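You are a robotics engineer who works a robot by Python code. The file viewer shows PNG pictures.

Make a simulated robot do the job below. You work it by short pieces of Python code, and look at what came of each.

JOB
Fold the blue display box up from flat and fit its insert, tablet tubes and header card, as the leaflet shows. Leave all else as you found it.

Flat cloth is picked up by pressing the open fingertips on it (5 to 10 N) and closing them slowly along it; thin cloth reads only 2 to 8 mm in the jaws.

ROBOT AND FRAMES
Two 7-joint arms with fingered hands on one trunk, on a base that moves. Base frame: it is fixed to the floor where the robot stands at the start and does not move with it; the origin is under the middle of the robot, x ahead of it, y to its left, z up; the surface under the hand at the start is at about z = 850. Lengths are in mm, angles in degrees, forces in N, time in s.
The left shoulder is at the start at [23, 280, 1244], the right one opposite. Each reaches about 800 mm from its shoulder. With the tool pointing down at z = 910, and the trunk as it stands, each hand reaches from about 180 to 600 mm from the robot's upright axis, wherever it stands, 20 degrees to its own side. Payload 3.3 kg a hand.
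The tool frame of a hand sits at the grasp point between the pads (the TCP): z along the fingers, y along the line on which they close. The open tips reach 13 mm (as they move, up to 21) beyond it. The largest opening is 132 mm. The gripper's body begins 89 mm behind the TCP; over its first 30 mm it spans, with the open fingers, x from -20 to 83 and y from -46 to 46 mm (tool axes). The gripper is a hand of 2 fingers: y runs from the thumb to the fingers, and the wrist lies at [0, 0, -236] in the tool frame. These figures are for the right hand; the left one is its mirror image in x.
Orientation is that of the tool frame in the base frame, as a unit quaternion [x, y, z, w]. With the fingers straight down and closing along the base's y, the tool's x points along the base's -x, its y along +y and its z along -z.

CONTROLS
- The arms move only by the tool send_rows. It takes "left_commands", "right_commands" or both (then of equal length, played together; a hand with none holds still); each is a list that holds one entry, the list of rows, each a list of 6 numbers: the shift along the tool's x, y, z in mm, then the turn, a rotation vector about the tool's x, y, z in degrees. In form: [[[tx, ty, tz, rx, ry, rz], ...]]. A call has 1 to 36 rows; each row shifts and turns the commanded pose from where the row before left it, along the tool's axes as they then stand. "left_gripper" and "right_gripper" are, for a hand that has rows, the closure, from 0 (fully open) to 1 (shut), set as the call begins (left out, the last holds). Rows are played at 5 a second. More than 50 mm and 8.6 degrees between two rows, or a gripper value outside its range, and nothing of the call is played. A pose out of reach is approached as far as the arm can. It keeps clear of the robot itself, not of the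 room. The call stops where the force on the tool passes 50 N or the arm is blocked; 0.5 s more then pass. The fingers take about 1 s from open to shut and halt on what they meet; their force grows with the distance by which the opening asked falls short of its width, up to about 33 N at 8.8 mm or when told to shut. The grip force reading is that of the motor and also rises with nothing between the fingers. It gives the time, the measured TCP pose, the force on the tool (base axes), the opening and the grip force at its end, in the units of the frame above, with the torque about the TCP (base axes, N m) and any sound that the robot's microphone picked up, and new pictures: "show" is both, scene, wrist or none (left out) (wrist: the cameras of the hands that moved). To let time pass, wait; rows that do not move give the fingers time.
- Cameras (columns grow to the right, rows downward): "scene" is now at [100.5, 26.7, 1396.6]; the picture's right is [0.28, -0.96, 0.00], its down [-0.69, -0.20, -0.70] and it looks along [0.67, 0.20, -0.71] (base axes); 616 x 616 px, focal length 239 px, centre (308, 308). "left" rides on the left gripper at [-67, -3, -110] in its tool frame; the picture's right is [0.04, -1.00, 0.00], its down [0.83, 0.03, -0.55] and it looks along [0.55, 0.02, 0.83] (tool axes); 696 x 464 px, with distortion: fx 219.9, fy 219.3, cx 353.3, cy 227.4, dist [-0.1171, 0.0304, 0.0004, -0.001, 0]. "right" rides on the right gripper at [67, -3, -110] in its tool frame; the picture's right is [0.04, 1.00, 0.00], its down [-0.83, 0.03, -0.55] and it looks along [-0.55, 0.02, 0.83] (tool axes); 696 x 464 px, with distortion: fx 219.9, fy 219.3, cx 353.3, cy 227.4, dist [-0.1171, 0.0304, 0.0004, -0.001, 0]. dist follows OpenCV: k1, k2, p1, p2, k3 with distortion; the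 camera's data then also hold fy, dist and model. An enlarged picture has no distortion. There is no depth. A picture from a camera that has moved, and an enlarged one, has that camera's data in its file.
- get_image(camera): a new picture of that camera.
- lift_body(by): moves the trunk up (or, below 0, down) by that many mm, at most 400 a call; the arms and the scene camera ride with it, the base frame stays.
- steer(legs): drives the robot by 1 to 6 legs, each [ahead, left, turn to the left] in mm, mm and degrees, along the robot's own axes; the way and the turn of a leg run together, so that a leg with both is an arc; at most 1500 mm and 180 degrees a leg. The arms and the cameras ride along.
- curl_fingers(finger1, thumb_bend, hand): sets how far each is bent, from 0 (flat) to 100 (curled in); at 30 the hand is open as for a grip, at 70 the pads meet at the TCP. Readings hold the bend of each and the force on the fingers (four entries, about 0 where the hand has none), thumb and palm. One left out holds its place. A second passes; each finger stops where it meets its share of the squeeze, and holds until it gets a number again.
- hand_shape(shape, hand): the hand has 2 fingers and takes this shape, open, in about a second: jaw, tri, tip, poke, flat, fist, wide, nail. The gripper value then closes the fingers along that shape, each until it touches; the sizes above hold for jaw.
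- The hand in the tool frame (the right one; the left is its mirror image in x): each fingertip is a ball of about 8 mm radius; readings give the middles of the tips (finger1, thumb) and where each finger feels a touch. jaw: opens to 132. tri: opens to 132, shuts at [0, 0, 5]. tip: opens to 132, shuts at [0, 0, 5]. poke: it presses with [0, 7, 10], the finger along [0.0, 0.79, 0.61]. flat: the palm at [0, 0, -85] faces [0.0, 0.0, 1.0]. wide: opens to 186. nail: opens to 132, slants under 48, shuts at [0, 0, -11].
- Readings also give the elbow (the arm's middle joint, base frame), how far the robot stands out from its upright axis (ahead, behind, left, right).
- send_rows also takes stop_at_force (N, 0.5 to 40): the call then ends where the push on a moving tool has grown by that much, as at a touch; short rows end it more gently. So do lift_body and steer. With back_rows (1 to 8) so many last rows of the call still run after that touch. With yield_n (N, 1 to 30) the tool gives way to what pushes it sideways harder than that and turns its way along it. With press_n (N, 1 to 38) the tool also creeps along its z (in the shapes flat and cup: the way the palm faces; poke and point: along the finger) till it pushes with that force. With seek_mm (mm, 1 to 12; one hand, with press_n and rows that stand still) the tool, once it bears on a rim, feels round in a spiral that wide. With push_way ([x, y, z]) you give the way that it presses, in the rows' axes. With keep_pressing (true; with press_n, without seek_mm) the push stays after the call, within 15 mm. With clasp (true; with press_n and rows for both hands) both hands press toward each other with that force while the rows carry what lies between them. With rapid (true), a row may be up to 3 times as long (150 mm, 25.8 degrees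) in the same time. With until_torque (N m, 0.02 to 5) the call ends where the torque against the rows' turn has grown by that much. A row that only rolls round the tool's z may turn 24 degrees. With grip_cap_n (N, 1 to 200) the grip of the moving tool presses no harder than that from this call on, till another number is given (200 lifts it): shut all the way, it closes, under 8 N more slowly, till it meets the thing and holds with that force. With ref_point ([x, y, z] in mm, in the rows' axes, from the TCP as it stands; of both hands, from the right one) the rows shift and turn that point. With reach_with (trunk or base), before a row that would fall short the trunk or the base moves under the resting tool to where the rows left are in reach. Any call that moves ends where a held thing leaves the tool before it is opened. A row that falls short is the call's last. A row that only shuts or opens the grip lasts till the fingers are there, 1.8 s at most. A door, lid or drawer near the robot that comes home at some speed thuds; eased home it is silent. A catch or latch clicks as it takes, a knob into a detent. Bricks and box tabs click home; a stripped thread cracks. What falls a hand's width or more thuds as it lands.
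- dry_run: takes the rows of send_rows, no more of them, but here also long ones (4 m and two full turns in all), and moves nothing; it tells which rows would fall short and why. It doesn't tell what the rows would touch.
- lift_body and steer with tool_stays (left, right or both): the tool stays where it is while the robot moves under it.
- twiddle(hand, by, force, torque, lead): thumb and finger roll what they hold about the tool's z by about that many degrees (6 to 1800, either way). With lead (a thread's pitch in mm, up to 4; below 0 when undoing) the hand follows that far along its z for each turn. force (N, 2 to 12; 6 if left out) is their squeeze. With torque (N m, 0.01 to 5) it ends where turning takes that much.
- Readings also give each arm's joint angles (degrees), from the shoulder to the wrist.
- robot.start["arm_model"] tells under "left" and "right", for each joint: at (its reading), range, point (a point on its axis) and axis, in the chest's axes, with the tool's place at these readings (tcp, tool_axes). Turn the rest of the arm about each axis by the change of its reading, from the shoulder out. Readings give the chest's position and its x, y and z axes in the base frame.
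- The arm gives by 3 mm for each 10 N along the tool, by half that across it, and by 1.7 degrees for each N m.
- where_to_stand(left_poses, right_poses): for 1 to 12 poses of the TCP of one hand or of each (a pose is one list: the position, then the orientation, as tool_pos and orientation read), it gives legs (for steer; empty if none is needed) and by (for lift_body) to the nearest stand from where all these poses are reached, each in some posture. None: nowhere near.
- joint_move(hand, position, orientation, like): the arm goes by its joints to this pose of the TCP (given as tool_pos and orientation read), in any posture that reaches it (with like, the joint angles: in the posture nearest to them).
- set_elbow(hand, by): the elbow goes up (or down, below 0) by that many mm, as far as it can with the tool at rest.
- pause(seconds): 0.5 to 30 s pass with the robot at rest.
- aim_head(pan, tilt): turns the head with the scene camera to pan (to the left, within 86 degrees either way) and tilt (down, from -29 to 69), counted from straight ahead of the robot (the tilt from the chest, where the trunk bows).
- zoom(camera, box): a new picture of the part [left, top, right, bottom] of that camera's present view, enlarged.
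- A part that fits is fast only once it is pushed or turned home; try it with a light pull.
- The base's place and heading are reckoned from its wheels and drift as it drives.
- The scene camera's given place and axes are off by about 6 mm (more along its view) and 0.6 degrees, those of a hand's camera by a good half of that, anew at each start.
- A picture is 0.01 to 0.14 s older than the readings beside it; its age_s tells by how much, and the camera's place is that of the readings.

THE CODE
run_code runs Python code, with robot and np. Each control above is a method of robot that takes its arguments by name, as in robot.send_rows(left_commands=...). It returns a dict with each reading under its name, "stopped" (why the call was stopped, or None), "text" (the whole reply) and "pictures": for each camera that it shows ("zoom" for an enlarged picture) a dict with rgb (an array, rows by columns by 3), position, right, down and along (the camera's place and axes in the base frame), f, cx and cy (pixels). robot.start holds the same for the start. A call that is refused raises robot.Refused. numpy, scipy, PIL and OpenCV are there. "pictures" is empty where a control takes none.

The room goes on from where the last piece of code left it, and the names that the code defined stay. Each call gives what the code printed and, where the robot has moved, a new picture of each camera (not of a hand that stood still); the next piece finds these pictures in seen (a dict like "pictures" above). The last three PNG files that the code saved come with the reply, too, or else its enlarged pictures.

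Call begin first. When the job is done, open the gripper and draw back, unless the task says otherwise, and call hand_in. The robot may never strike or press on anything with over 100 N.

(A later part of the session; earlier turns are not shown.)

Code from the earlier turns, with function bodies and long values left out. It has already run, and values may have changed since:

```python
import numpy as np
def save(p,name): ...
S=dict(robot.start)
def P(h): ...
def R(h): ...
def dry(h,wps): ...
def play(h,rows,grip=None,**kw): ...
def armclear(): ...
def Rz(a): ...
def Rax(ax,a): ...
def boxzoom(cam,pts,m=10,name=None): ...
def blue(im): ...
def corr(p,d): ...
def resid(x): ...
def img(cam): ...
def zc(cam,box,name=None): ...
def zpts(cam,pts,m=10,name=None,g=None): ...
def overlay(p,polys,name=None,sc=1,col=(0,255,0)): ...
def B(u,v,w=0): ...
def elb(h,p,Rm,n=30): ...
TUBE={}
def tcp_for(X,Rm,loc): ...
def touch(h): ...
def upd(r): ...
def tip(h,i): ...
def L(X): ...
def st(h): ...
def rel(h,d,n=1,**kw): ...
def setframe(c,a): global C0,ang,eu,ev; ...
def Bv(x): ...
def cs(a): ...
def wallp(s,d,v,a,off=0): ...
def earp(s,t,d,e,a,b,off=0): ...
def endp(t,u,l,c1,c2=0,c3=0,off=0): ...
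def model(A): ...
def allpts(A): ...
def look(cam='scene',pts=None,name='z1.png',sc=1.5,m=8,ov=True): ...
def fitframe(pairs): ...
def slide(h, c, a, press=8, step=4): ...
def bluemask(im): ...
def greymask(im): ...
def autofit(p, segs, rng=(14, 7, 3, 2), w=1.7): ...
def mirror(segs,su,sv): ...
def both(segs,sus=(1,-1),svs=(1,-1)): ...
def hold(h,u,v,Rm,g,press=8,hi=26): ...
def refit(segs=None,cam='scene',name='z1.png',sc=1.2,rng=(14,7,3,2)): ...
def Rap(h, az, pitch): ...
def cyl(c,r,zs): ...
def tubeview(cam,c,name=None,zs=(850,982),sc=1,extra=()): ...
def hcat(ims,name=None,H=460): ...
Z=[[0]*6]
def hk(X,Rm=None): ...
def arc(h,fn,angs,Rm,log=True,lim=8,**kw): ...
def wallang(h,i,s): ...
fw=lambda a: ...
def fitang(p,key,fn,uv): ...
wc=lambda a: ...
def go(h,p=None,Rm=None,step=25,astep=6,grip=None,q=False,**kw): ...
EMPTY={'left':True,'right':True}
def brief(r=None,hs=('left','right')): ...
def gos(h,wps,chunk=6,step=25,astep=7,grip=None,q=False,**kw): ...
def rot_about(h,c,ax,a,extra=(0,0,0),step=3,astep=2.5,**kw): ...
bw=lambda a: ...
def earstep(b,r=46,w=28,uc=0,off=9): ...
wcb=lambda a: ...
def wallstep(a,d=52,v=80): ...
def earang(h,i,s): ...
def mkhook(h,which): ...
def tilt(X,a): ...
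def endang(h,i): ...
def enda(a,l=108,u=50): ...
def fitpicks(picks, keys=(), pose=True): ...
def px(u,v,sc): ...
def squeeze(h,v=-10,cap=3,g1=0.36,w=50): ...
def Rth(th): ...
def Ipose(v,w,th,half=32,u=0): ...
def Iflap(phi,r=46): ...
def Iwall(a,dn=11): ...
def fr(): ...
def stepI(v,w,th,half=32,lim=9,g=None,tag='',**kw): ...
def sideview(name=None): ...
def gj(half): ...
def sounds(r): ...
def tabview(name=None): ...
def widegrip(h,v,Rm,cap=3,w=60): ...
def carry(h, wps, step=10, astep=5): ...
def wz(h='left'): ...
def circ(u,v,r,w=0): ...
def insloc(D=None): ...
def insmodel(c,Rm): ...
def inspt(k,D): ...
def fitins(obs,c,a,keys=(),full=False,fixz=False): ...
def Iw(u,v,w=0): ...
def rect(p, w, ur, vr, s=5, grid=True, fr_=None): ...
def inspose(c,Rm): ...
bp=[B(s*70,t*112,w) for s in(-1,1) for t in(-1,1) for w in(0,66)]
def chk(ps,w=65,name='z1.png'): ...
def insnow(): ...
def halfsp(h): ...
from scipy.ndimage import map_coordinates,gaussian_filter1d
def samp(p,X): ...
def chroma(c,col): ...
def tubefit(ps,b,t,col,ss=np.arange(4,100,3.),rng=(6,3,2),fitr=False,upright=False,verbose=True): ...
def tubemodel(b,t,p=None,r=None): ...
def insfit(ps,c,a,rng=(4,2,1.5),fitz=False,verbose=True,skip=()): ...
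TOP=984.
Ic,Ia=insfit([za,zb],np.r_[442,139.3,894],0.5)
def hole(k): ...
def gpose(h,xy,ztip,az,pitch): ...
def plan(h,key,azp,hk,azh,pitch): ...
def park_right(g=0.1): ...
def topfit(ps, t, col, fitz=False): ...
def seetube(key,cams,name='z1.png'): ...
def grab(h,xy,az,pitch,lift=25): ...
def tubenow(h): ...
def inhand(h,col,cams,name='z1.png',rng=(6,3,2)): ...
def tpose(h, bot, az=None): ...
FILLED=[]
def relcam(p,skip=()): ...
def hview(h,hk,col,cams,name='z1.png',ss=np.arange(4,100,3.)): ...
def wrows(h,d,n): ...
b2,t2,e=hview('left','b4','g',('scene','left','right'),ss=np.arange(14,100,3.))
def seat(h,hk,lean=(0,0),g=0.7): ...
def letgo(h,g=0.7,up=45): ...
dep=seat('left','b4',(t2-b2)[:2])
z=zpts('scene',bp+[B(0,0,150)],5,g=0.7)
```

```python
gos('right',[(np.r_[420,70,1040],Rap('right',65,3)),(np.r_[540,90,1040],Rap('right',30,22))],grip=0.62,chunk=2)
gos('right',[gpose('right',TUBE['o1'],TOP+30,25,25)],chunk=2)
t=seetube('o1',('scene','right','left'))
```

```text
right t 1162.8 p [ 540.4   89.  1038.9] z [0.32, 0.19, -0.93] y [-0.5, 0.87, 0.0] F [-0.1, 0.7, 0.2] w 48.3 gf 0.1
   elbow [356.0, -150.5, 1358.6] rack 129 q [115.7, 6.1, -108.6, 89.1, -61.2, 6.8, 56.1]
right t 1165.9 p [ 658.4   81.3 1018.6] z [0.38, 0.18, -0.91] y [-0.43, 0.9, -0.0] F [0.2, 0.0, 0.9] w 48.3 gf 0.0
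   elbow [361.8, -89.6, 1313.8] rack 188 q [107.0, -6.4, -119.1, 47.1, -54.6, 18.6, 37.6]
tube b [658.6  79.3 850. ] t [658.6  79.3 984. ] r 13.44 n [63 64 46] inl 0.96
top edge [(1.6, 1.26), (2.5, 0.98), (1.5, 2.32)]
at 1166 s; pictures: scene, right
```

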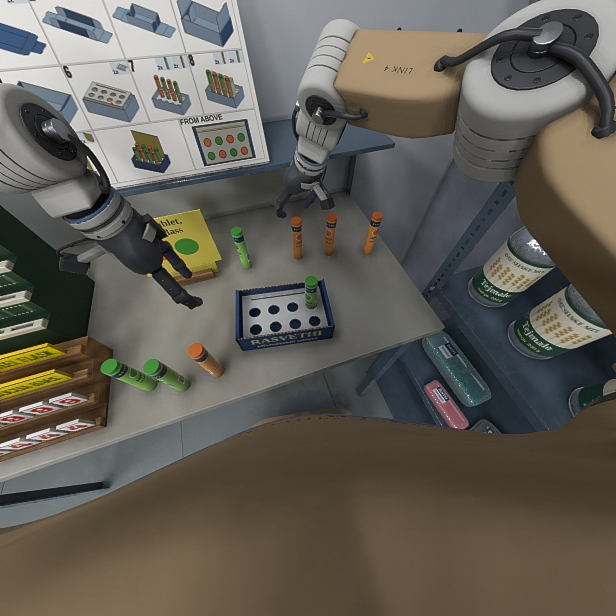

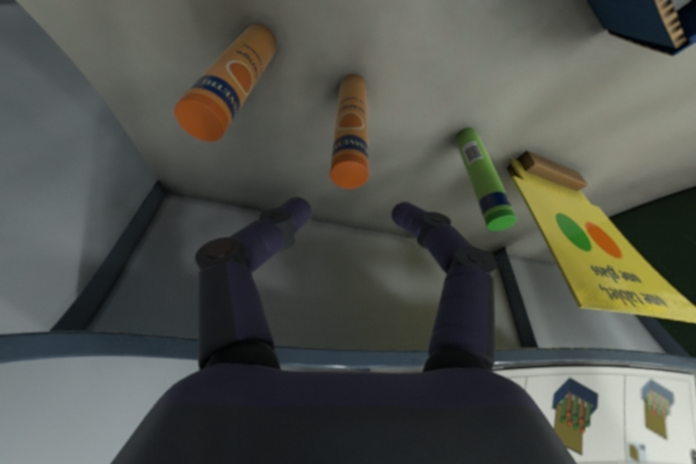

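```python
t=t+2.0*np.r_[np.cos(np.radians(20)),np.sin(np.radians(20)),0]
grab('right',t,25,25)
inhand('right','o',('scene','right','left'))
```

```text
tip err [0.5 0.3 0.7]
width 22.9 gf 12.1 [[0.0, 13.9, 5.5], [0.4, -13.7, 3.9]]
width 22.9 gf 12.2 [0.7, 0.6, -0.4]
tube b [657.2  80.  876.3] t [ 656.9   81.4 1010.3] r 13.22 n [64 64 58] inl 0.66
shift b [-2.8  0.7  0. ] t [-3.   2.1  0. ] lean [-0.2  1.4]
at 1172 s; pictures: scene, right
```

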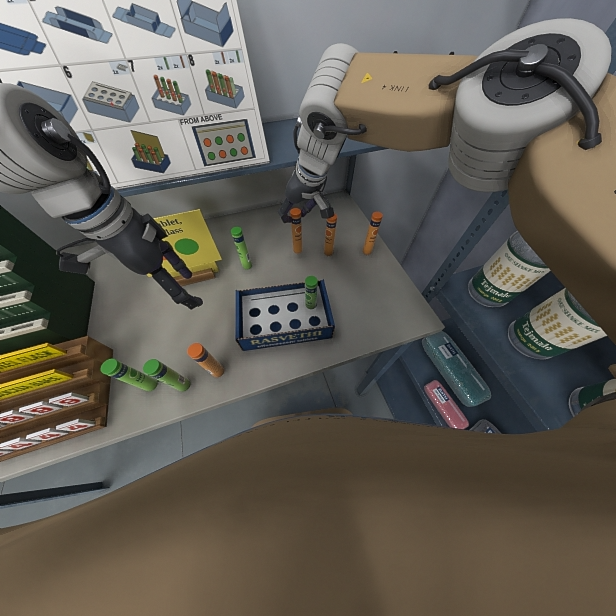

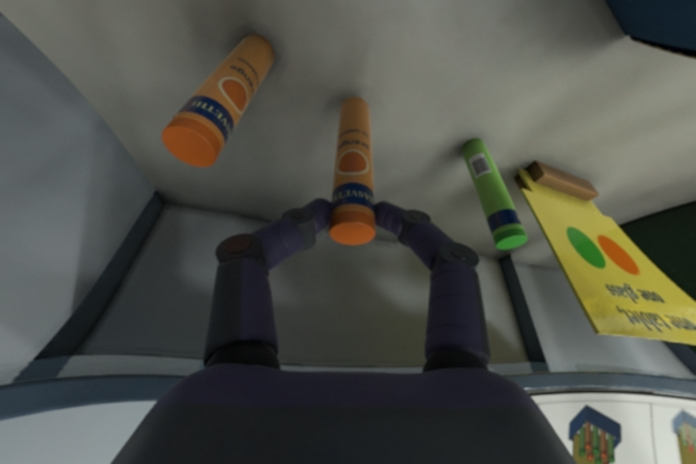

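```python
_h=hcat
def hcat(ims,name,H=400):
    W=sum(i.shape[1]/i.shape[0] for i in ims);return _h(ims,name,H=int(min(H,1700/W)))
H=hole('b3')
gos('right',[tpose('right',np.r_[620,100,895]),tpose('right',np.r_[570,120,938],35),tpose('right',np.r_[H[:2],938],55)],step=15,chunk=4,q=True)
gos('right',[tpose('right',np.r_[H[:2],899])],step=8)
b2,t2,e=hview('right','b3','o',('scene','left','right'))
```

```text
right t 1181.0 p [ 456.4  116.4 1021. ] z [0.24, 0.35, -0.9] y [-0.82, 0.58, 0.0] F [0.6, -1.4, -0.8] w 23.1 gf 12.1
   elbow [353.5, -185.1, 1349.3] rack 95 q [114.2, 13.0, -106.3, 110.3, -53.2, 0.1, 44.9]
[('scene', array([0.6, 0.5]), np.float64(0.3)), ('left', array([-0.5,  0.7]), np.float64(0.3)), ('right', array([ 0.6, -0.8]), np.float64(0.2))]
tube b [455.5 118.3 897.9] t [ 456.5  117.3 1032. ] r 13.14 n [36 59 18] inl 0.63
foot-hole [0.9 1.6] height 4.0 lean [ 0.9 -1.1] vs hand [ 1.3 -0.2]
at 1181 s; pictures: scene, right, z1.png
```

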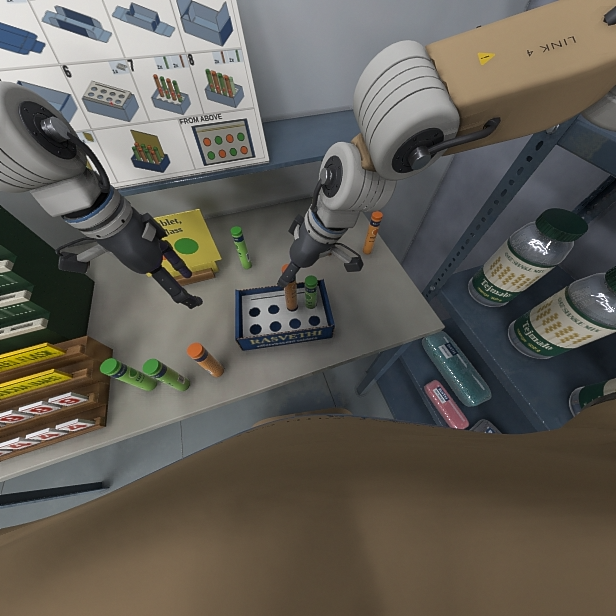

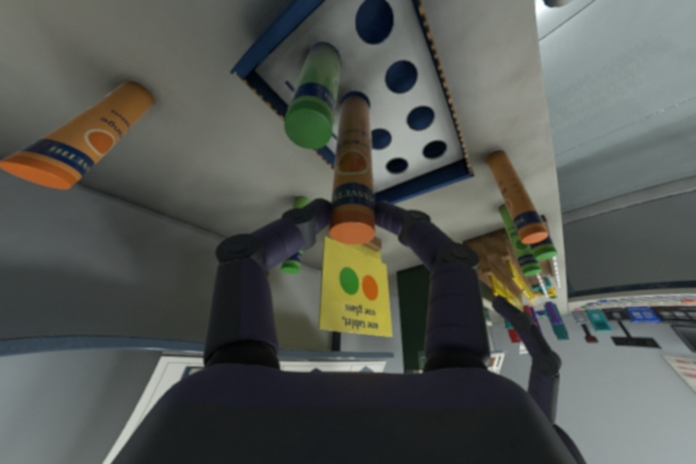

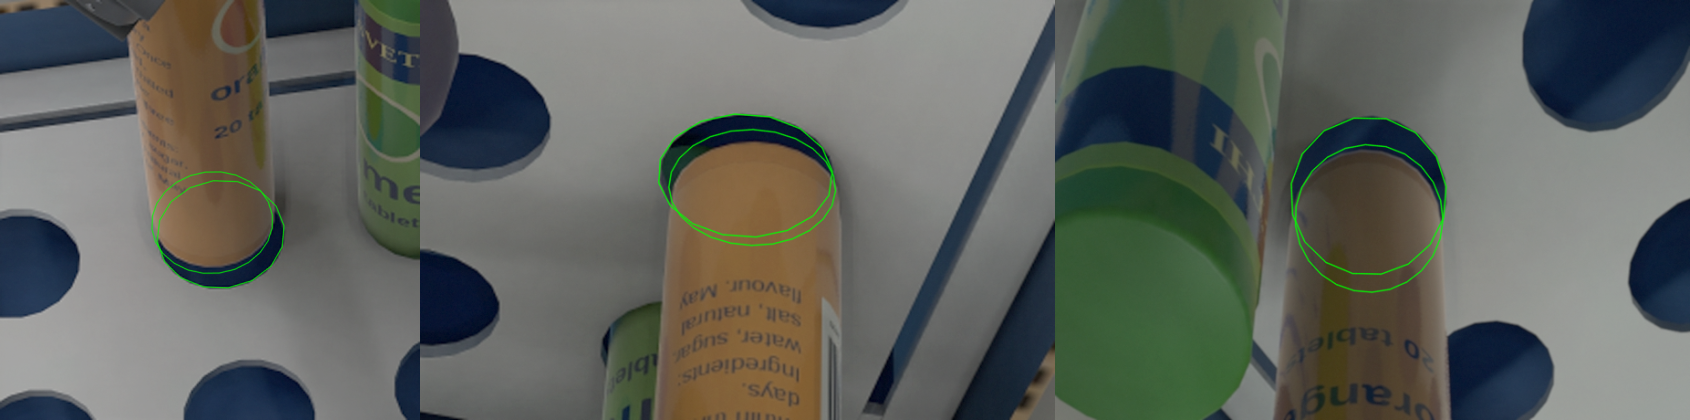

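```python
def enter(h,hk,col,cams,b2,t2,e):
    H=hole(hk)
    for i in range(3):
        if np.linalg.norm(e)<1.4:break
        play(h,wrows(h,[-e[0],-e[1],0],2)+Z);b2,t2,e=hview(h,hk,col,cams,name=None)
    hh=b2[2]-H[2]
    r=play(h,wrows(h,[-e[0],-e[1],-max(hh-3,0)],2)+wrows(h,[0,0,-13],9),stop_at_force=1.5);sounds(r)
    d=tubenow(h)[0][2]-H[2];print('entered to %.1f'%d,'F',S[h+'_force'],'STOP' if r['stopped'] else '')
    b2,t2,e=hview(h,hk,col,cams,ss=np.arange(14,100,3.))
    return (not r['stopped']) and np.linalg.norm(e)<2.0,(t2-b2)[:2]
ok,lean=enter('right','b3','o',('scene','left','right'),b2,t2,e)
```

```text
[('scene', array([0.6, 0.5]), np.float64(0.3)), ('left', array([-0.5,  0.7]), np.float64(0.3)), ('right', array([1.3, 0.6]), np.float64(0.2))]
tube b [455.2 116.8 896.9] t [ 456.2  116.  1031. ] r 13.17 n [40 63 21] inl 0.67
foot-hole [0.5 0. ] height 3.0 lean [ 1.  -0.7] vs hand [0.8 1.3]
entered to -9.0 F [-0.1, 0.3, -1.3] 
[('scene', array([0.5, 0.5]), np.float64(0.3)), ('left', array([-0.6,  0.7]), np.float64(0.3)), ('right', array([0.8, 0.5]), np.float64(0.3))]
tube b [454.6 116.5 884.9] t [ 455.9  115.9 1019. ] r 13.20 n [30 55 17] inl 0.70
foot-hole [-0.1 -0.2] height -9.0 lean [ 1.4 -0.6] vs hand [1.4 1. ]
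at 1184 s; pictures: scene, right, z1.png
```

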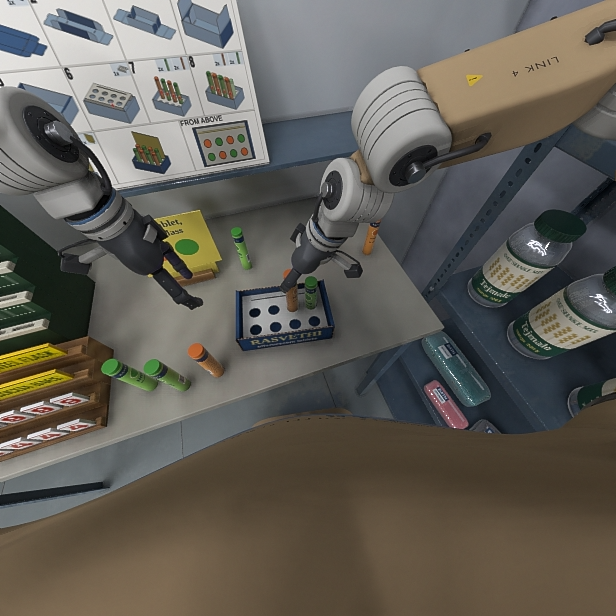

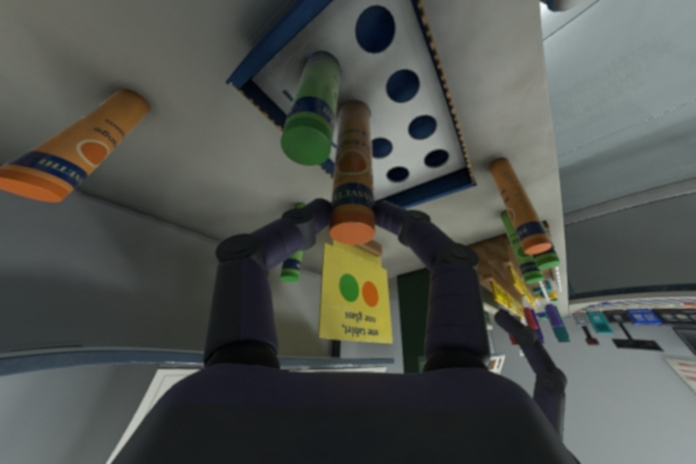

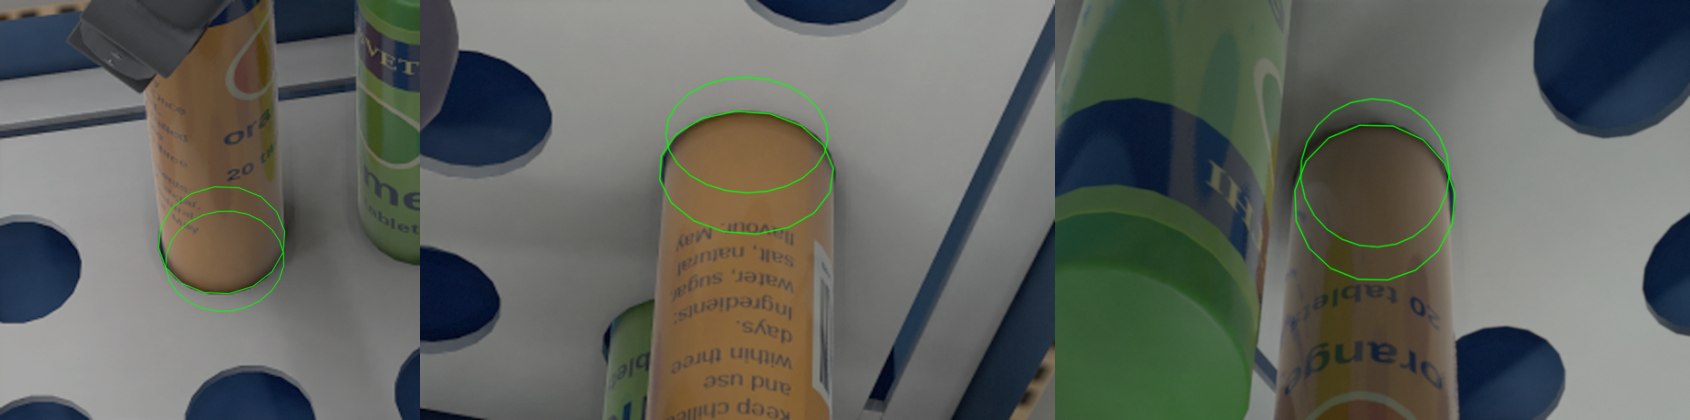

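```python
dep=seat('right','b3',lean)
if dep<-36:
    letgo('right');FILLED.append('b3')
    gos('right',[(np.r_[540,100,1035],Rap('right',30,25)),gpose('right',TUBE['o2'],TOP+32,15,25)],grip=0.62,chunk=3)
z=zpts('scene',bp+[B(0,0,150)],5,g=0.7);save(z,'z1.png')
for az,p in((-45,5),(-60,10),(-30,0),(-90,10)):
    print(az,p);dry('left',[gpose('left',TUBE['o4'],TOP+30,az,p),gpose('left',TUBE['o4'],TOP-15,az,p),gpose('left',TUBE['o4'],TOP+10,az,p),gpose('left',[400,270],TOP+70,az,p),gpose('left',hole('b1'),TOP+70,-45,p)])
```

```text
foot depth -42.0 F [-0.2, -0.5, 0.2] stopped
right t 1196.3 p [ 662.3  -12.8 1021.2] z [0.41, 0.11, -0.91] y [-0.26, 0.97, -0.0] F [-0.1, -0.4, -0.2] w 49.1 gf 0.1
   elbow [366.2, -160.7, 1320.0] rack 117 q [108.9, 8.0, -116.7, 60.9, -57.4, 10.8, 43.1]
-45 5
every row is in reach
left fingertips at the last pose, as now bent (base frame): [[431.0, 186.0, 1053.0], [478.0, 234.0, 1054.0]]
-60 10
every row is in reach
left fingertips at the last pose, as now bent (base frame): [[431.0, 186.0, 1053.0], [478.0, 234.0, 1054.0]]
-30 0
every row is in reach
left fingertips at the last pose, as now bent (base frame): [[430.0, 186.0, 1053.0], [478.0, 234.0, 1054.0]]
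-90 10
every row is in reach
left fingertips at the last pose, as now bent (base frame): [[431.0, 186.0, 1053.0], [478.0, 234.0, 1054.0]]
at 1196 s; pictures: scene, right, z1.png
```

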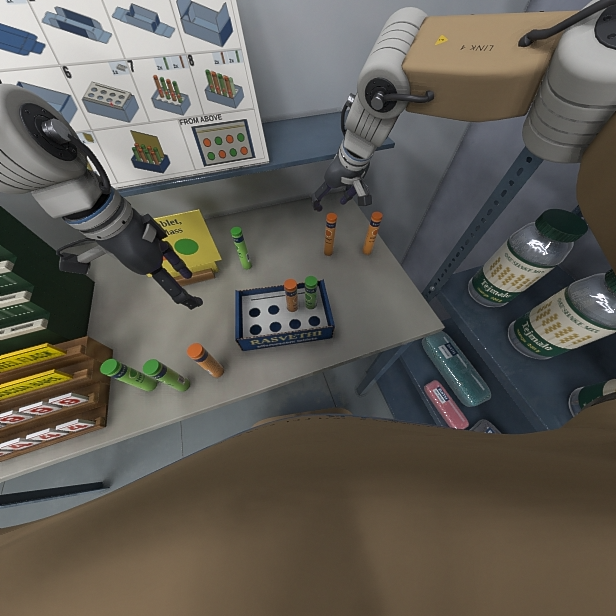

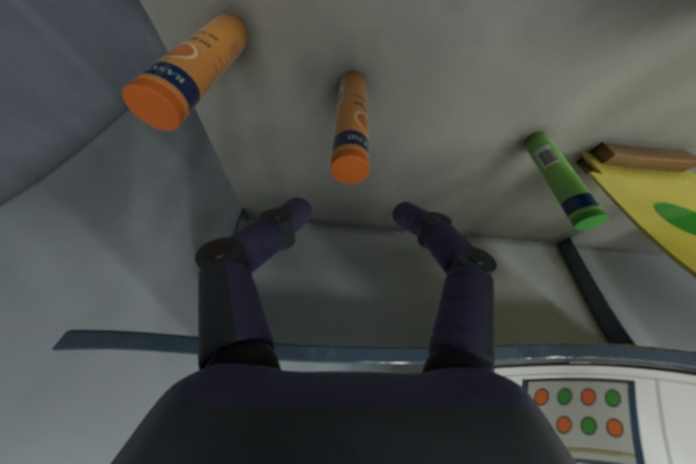

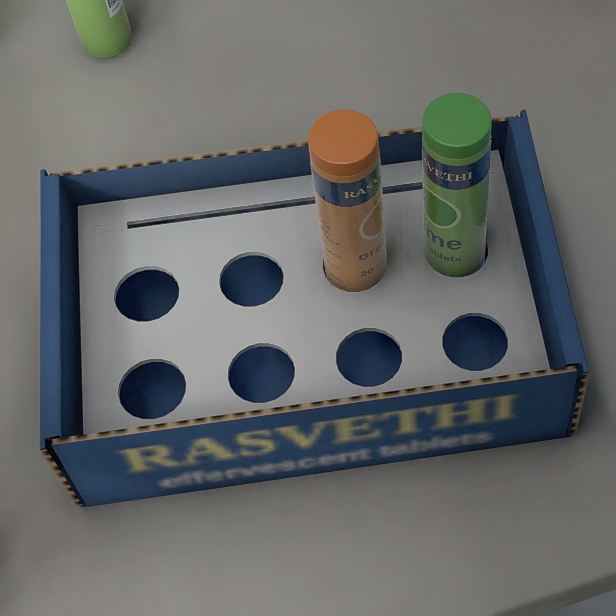

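```python
TUBE['g2'][:2]=[313.6,375.1];TUBE['o4'][:2]=[333.3,302.7];TUBE['g3'][:2]=[327,450]
az,p=-80,4
dry('left',[gpose('left',TUBE['g2'],TOP+30,az,p),gpose('left',TUBE['g2'],TOP-15,az,p),gpose('left',TUBE['g2'],TOP+10,az,p),gpose('left',[400,375],TOP+15,az,p),gpose('left',[430,320],TOP+75,az,p),gpose('left',hole('b2'),TOP+75,-50,p),gpose('left',hole('b2'),TOP-12,-50,p)])
gos('left',[gpose('left',[380,350],TOP+45,az,p),gpose('left',TUBE['g2'],TOP+30,az,p)],grip=0.62)
t=seetube('g2',('scene','left'))
```

```text
left hand would fall short: row 1, 3 (row 1: joint 4 at its end (1 is at the shoulder); short by 9.0 mm and 1.0 degrees; another posture of the arm reaches the last pose; with reach_with the robot looks for a place from which the rows are in reach)
left fingertips at the last pose, as now bent (base frame): [[429.0, 142.0, 971.0], [480.0, 186.0, 972.0]]
  > left hand out of reach, approached as far as the arm can: row 7 (row 7: joint 4 at its end (1 is at the shoulder); short by 6.0 mm and 0.0 degrees)
left t 1198.1 p [ 319.7  373.7 1021.2] z [0.01, -0.07, -1.0] y [-0.98, -0.17, -0.0] F [0.4, 0.3, 0.4] w 48.4 gf 0.1
left t 1198.1 p [ 319.7  373.7 1021.2] z [0.01, -0.07, -1.0] y [-0.98, -0.17, -0.0] F [0.4, 0.3, 0.4] w 48.4 gf 0.1
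   elbow [275.1, 591.2, 1379.2] rack 117 q [128.4, 42.6, -112.0, 145.0, -66.3, 17.3, 21.9]
tube b [315.7 377.7 850. ] t [315.7 377.7 984. ] r 13.51 n [52 62] inl 0.95
top edge [(-1.6, 0.74), (1.8, 0.48)]
at 1198 s; pictures: scene, left, z1.png
```

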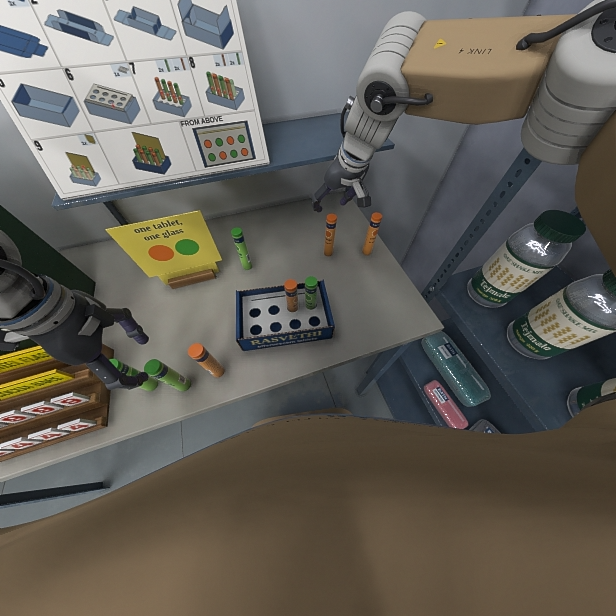

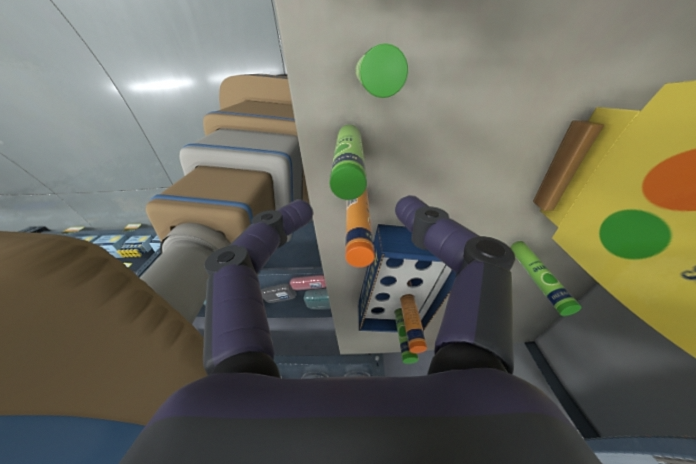

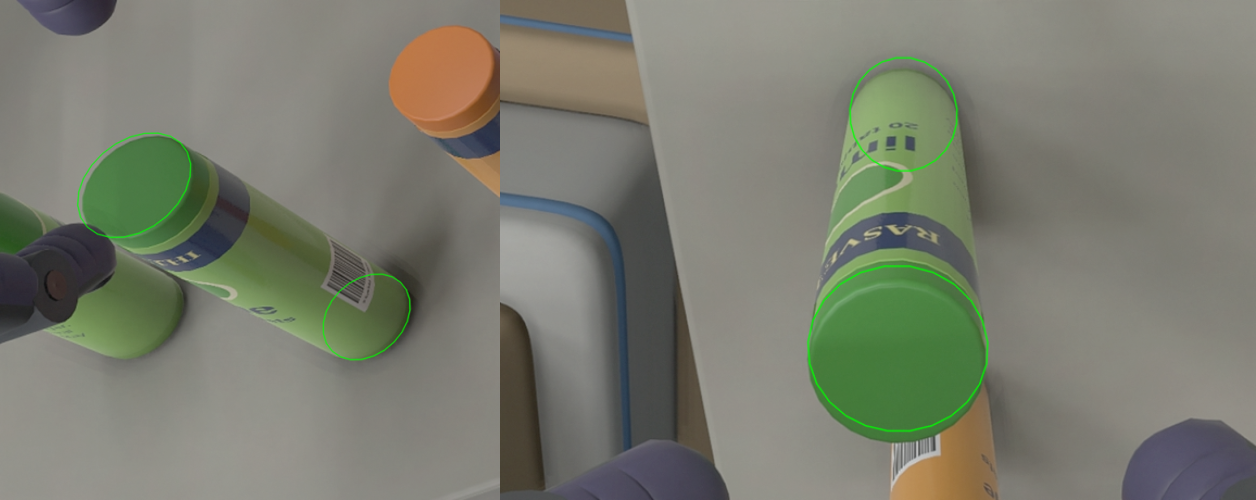

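```python
gos('left',[gpose('left',[358,375],TOP+32,az,p)],q=True)
r=upd(robot.steer(legs=[[-40,0,0]]));print(S['robot x, y, heading'],armclear())
TUBE['g2'][:2]=[315.5,375.7]
gos('left',[gpose('left',TUBE['g2'],TOP+30,az,p)])
def seetube(key,cams,name='z1.png'):
    c=TUBE[key];pl=np.vstack(cyl(c,14,(850,TOP)));ps=[zpts(cam,pl,12,g=0.7) for cam in cams]
    b,t,r=tubefit(ps,np.r_[c[:2],850],np.r_[c[:2],TOP],key[0],upright=True)
    te=topfit(ps,t,key[0]);print('top edge',te)
    # the hand camera (second) decides across its view and, by the cap's far edge, along it
    p=ps[1];v=(t-np.array(p['position']))*[1,1,0];v/=np.linalg.norm(v);d=np.clip(te[1][0],-3,3)*v;b=b+d;t=t+d
    hcat([overlay(p,tubemodel(b,t)) for p in ps],name,H=450);print(t);return t
t=seetube('g2',('scene','left'))
```

```text
[21.4, 133.1, -0.1] 120.00299999999999
left t 1201.1 p [ 314.4  375.6 1017.9] z [0.01, -0.07, -1.0] y [-0.98, -0.18, 0.0] F [-0.2, -0.4, -0.1] w 48.4 gf 0.1
   elbow [243.3, 586.6, 1372.9] rack 122 q [125.7, 41.7, -113.2, 135.8, -68.2, 17.4, 13.2]
tube b [314.7 376.8 850. ] t [314.7 376.8 984. ] r 13.52 n [54 62] inl 0.94
top edge [(-0.2, 0.79), (1.5, 0.51)]
[315.  375.3 984. ]
at 1201 s; pictures: scene, right, left, z1.png
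```

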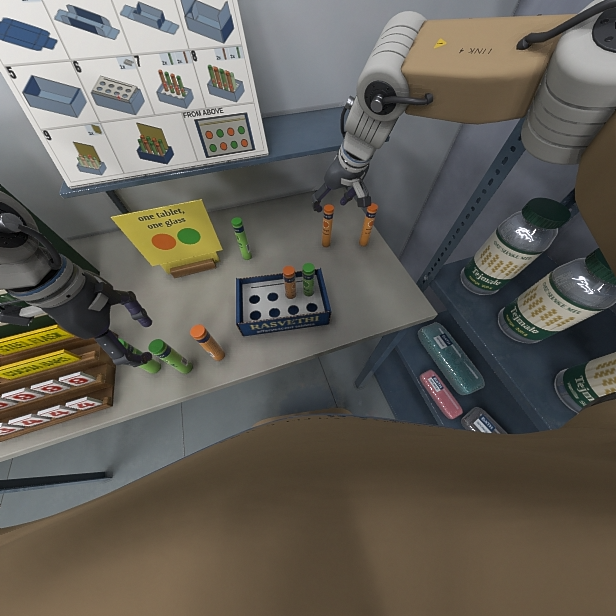

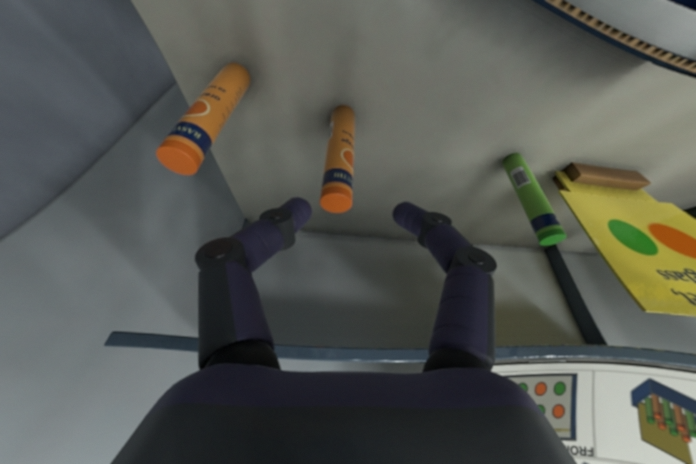

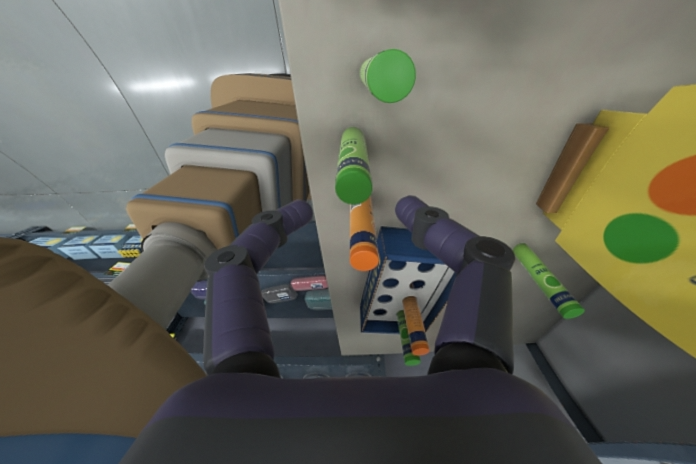

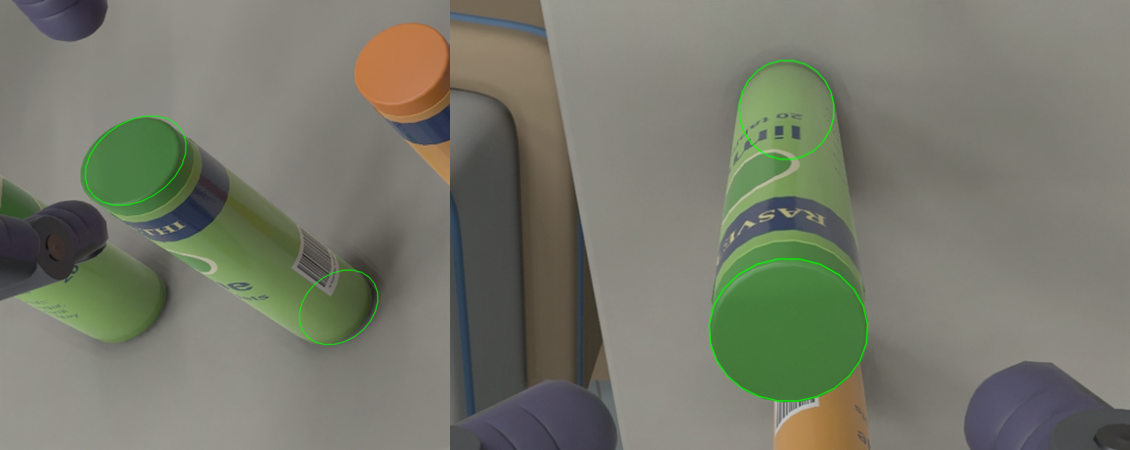

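```python
grab('left',t,az,p)
inhand('left','g',('scene','left'),name='z2.png')
H=hole('b2')
wp=[tpose('left',np.r_[410,375,885]),tpose('left',np.r_[445,310,938],-65),tpose('left',np.r_[H[:2],938],-50)]
dry('left',wp+[tpose('left',np.r_[H[:2],853],-50)])
gos('left',wp,step=15,q=True)
gos('left',[tpose('left',np.r_[H[:2],899])],step=8)
b2,t2,e=hview('left','b2','g',('scene','left'))
```

```text
tip err [ 0.3  0.9 -1.1]
width 22.3 gf 11.9 [[-0.2, 12.9, 4.6], [-0.2, -12.4, 4.6]]
width 22.3 gf 11.8 [-0.1, 0.1, -0.6]
tube b [314.7 377.5 876.2] t [ 314.4  376.8 1010.2] r 13.51 n [50 62] inl 0.93
shift b [0.4 3.4 0. ] t [0.1 2.7 0. ] lean [-0.3 -0.8]
every row is in reach
left fingertips at the last pose, as now bent (base frame): [[442.0, 148.0, 972.0], [471.0, 173.0, 973.0]]
left t 1215.4 p [ 454.9  160.8 1023.5] z [0.04, -0.05, -1.0] y [-0.77, -0.64, 0.0] F [-0.2, 0.3, -1.2] w 22.3 gf 11.5
   elbow [309.7, 344.2, 1349.2] rack 122 q [114.7, -8.3, -111.8, 68.9, -70.8, 29.1, 28.9]
[('scene', array([0.5, 0.5]), np.float64(0.3)), ('left', array([1.8, 0.3]), np.float64(0.4))]
tube b [455.3 162.6 899.9] t [ 452.5  163.5 1033.9] r 12.64 n [57 42] inl 0.71
foot-hole [ 1.  -0.2] height 5.9 lean [-2.7  0.9] vs hand [ 2.1 -1.3]
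at 1215 s; pictures: scene, left, z2.png, z1.png
```

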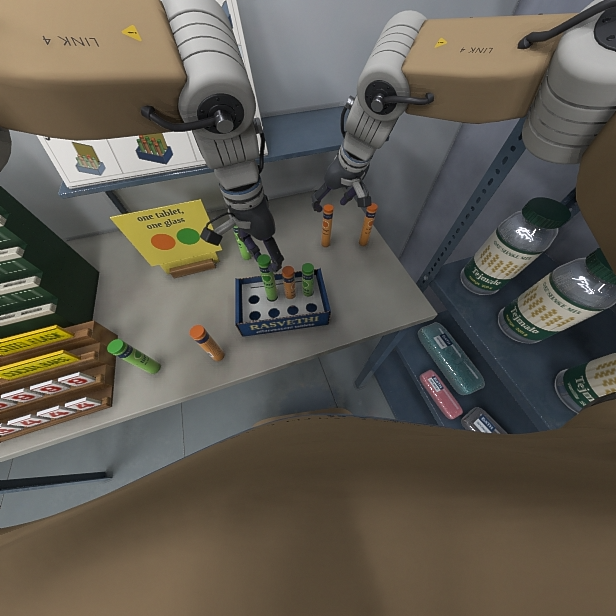

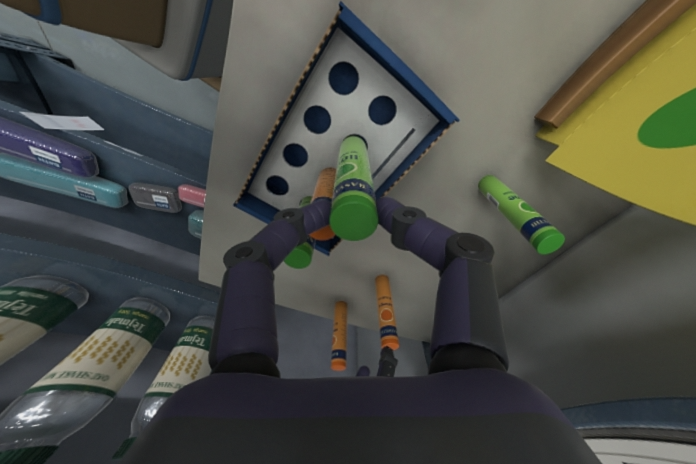

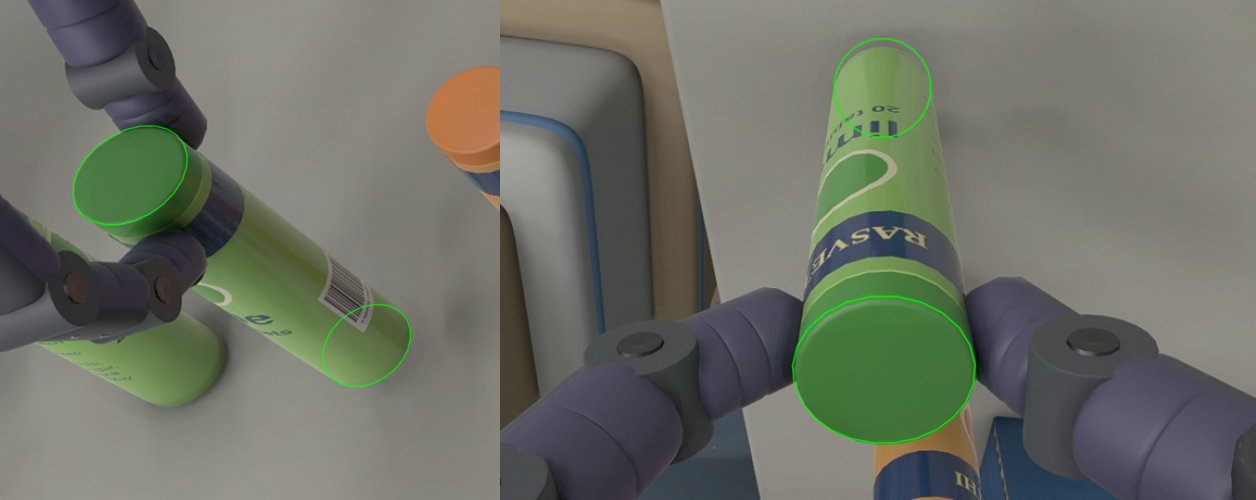

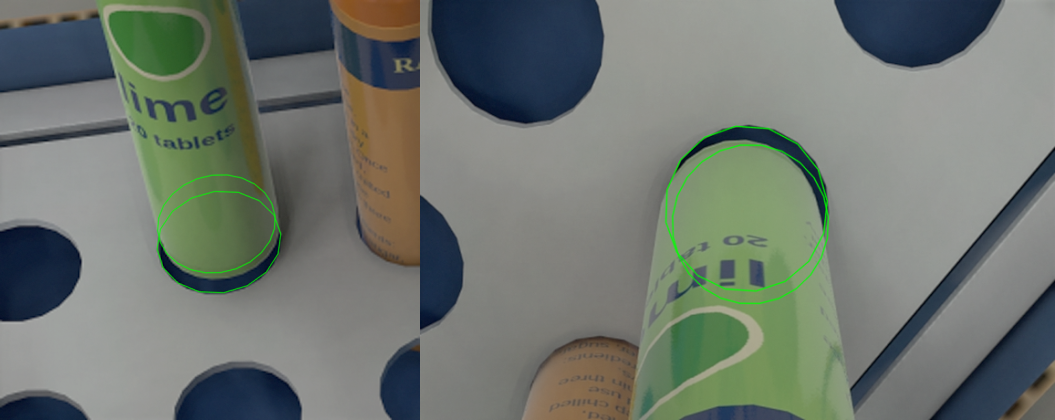

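```python
def footfit(ps,b,col,verbose=True):
    b=np.array(b,float);z0=b[2]
    for R_ in(4,2):
        rows=[];ys=[];cams=[];ds=np.arange(-R_-1,R_+1.01,0.05)
        for ip,p in enumerate(ps):
            o=np.array(p['position']);v0=(o-b)*[1,1,0];v0/=np.linalg.norm(v0)
            for q in np.arange(-75,76,5):
                n=Rz(q)@v0;X=b+n*13.0;v=X-o;c,ok=samp(p,X+n*ds[:,None])
                if not ok.all():continue
                lu=c[:,0]+c[:,1];g=-gaussian_filter1d(lu,4,order=1);g[:12]=0;g[-12:]=0;i=g.argmax();ci,co=c[i-11],c[i+11]
                if not(co[2]>co[0]*1.2+2 and ci[0]>co[0]+30 and ci[2]<=max(ci[0],ci[1])):continue
                f=(lu-lu[i+11])/(lu[i-11]-lu[i+11]);e=ds[i-11]+0.05*np.clip(f[i-11:i+12],0,1).sum()
                rows.append([n[0],n[1],-(v@n)/v[2]]);ys.append(e);cams.append(ip)
        if len(ys)<10: print('no foot');return None
        M=np.array(rows);y=np.array(ys);w=np.ones(len(y))
        for it in range(8):
            x=np.linalg.lstsq(np.vstack([M*w[:,None],[0,0,0.25]]),np.r_[y*w,0.25*(z0-b[2])],rcond=None)[0];res=M@x-y;w=1/np.sqrt(1+(res/0.2)**2)
        b+=x
    if verbose:print('foot',b,'n',np.bincount(cams),'inl %.2f'%(abs(res)<0.3).mean())
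    return b
def fview(h,hk,col,cams,name='z1.png'):
    b,t=tubenow(h);H=hole(hk);ps=[]
    pl=np.array([Ic+Rz(Ia)@[u,v,0] for u in(-52,28) for v in(-85,85)])
    for cam in cams:
        r=relcam(zpts(cam,pl,6,g=0.7),skip=FILLED+[hk])
        if not r:continue
        z=zpts(cam,np.vstack(cyl(H,28,(H[2],H[2]+15))),2,g=0.7);z['position']=np.array(z['position'])-np.r_[r[1],0]-np.cross([0,0,np.radians(r[2])],H-Ic);ps.append(z)
    f=footfit(ps,b,col)
    if f is None:f=b
    e=(f-H)[:2];print('foot-hole',e,'height %.1f'%(f[2]-H[2]),'vs hand',f-b)
    if name:hcat([overlay(z,cyl(f,13,[f[2]])+cyl(H,14.3,[H[2]])) for z in ps],name,H=420)
    return f,e
f,e=fview('left','b2','g',('scene','left'))
```

```text
foot [453.2 162.3 899.3] n [30 25] inl 0.82
foot-hole [-1.  -0.5] height 5.3 vs hand [ 0.  -1.6 -0.6]
at 1215 s; pictures: z1.png
```

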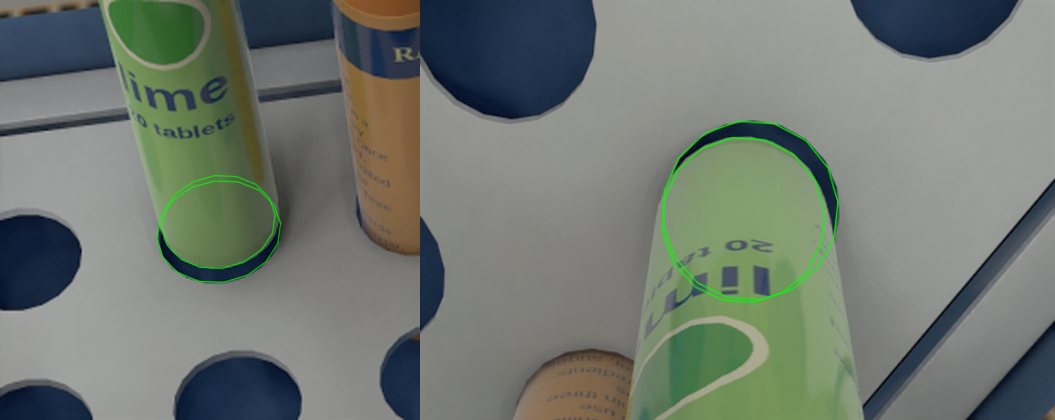

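```python
def enter2(h,hk,col,cams,f,e):
    H=hole(hk)
    for i in range(3):
        if np.linalg.norm(e)<1.3:break
        play(h,wrows(h,[-e[0],-e[1],0],2)+Z);f,e=fview(h,hk,col,cams,name=None)
    hh=f[2]-H[2]
    r=play(h,wrows(h,[-e[0],-e[1],-max(hh-3,0)],2)+wrows(h,[0,0,-14],9),stop_at_force=1.5);sounds(r)
    d=tubenow(h)[0][2]-H[2];print('entered to %.1f'%d,'F',S[h+'_force'],'STOP' if r['stopped'] else '')
    lean=np.clip((tubenow(h)[1]-H)[:2],-2,2);print('top off',lean)
    return (not r['stopped']),lean
def finish(h,hk,lean):
    dep=seat(h,hk,lean)
    if dep<-36:
        letgo(h);FILLED.append(hk);return True
    return False
ok,lean=enter2('left','b2','g',('scene','left'),f,e)
if ok and finish('left','b2',lean):
    az,p=-80,4
    gos('left',[gpose('left',[400,270],TOP+45,-60,p),gpose('left',TUBE['o4'],TOP+30,az,p)],grip=0.62)
    t=seetube('o4',('scene','left'))
```

```text
entered to -11.6 F [-0.1, -0.4, 0.7] 
top off [0.3 0.9]
foot depth -41.0 F [-0.8, -0.4, -1.0] stopped
left t 1228.3 p [ 333.7  300.  1019.9] z [0.01, -0.07, -1.0] y [-0.98, -0.18, 0.0] F [-0.6, 0.0, 0.6] w 48.9 gf 0.0
   elbow [287.4, 518.3, 1372.9] rack 119 q [120.4, 26.8, -106.5, 126.5, -67.8, 18.2, 20.6]
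tube b [334.2 303.6 850. ] t [334.2 303.6 984. ] r 13.57 n [56 50] inl 0.92
top edge [(0.4, 0.71), (1.2, 0.5)]
[334.4 302.4 984. ]
at 1228 s; pictures: scene, left, z1.png
```

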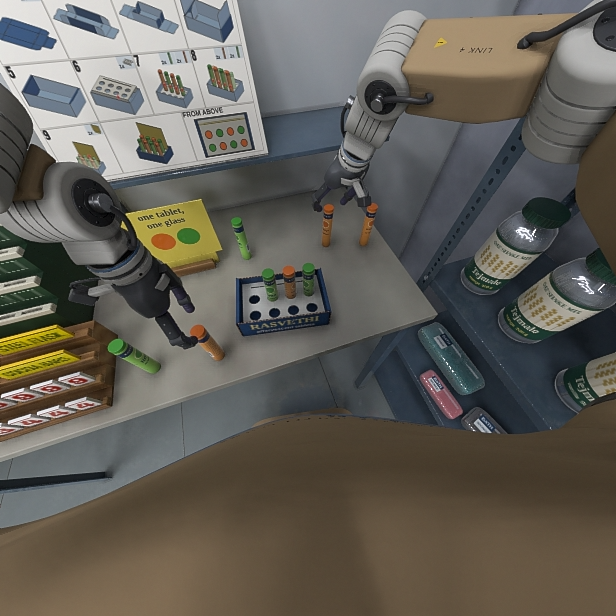

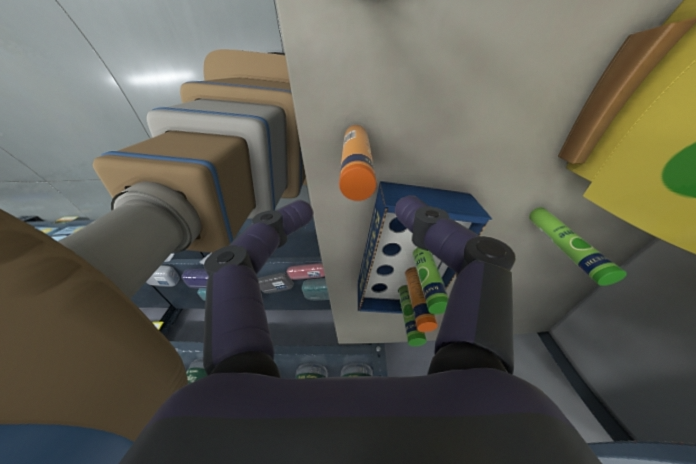

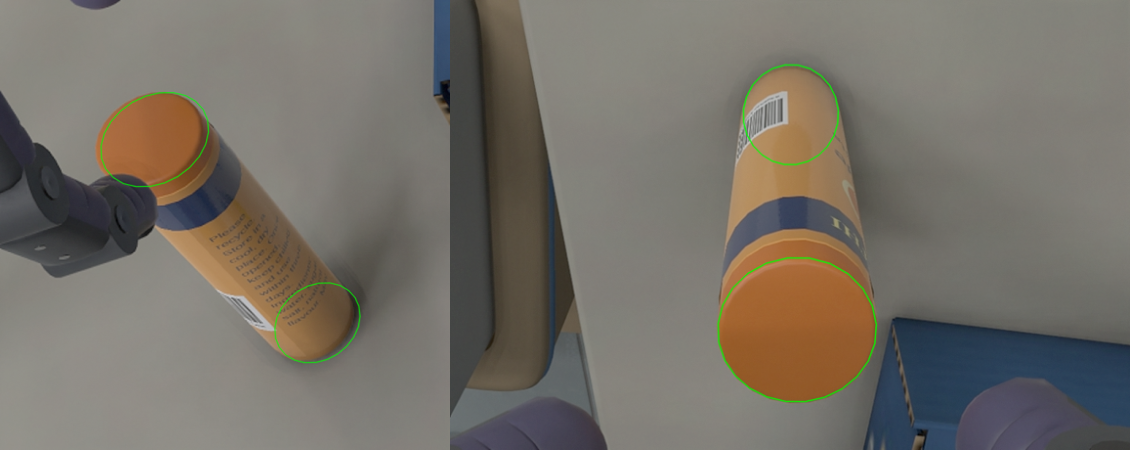

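```python
grab('left',t+[0,0.7,0],az,p)
inhand('left','o',('scene','left'),name='z2.png')
H=hole('b1')
wp=[tpose('left',np.r_[390,305,935],-70),tpose('left',np.r_[440,270,938],-60),tpose('left',np.r_[H[:2],938],-50)]
gos('left',wp,step=15,q=True)
gos('left',[tpose('left',np.r_[H[:2],899])],step=8)
f,e=fview('left','b1','o',('scene','left'))
```

```text
tip err [-1.4 -0.8  0.5]
width 23.3 gf 12.0 [[0.0, 13.9, 4.9], [-0.3, -13.3, 4.2]]
width 23.3 gf 11.8 [0.2, 0.3, -1.8]
tube b [336.2 304.6 874.3] t [ 335.8  303.5 1008.3] r 13.53 n [44 55] inl 0.89
shift b [0.4 1.7 0. ] t [0.  0.5 0. ] lean [-0.4 -1.2]
left t 1241.5 p [ 453.8  208.2 1021.8] z [0.04, -0.06, -1.0] y [-0.77, -0.64, 0.01] F [-1.8, 0.2, -1.1] w 23.3 gf 11.8
   elbow [314.0, 399.7, 1362.0] rack 125 q [116.7, 1.8, -113.1, 81.4, -67.4, 26.8, 30.7]
foot [453.8 207.6 900.3] n [29 29] inl 0.81
foot-hole [ 0.  -1.3] height 6.3 vs hand [-0.1 -0.4  2.3]
at 1241 s; pictures: scene, left, z2.png, z1.png
```

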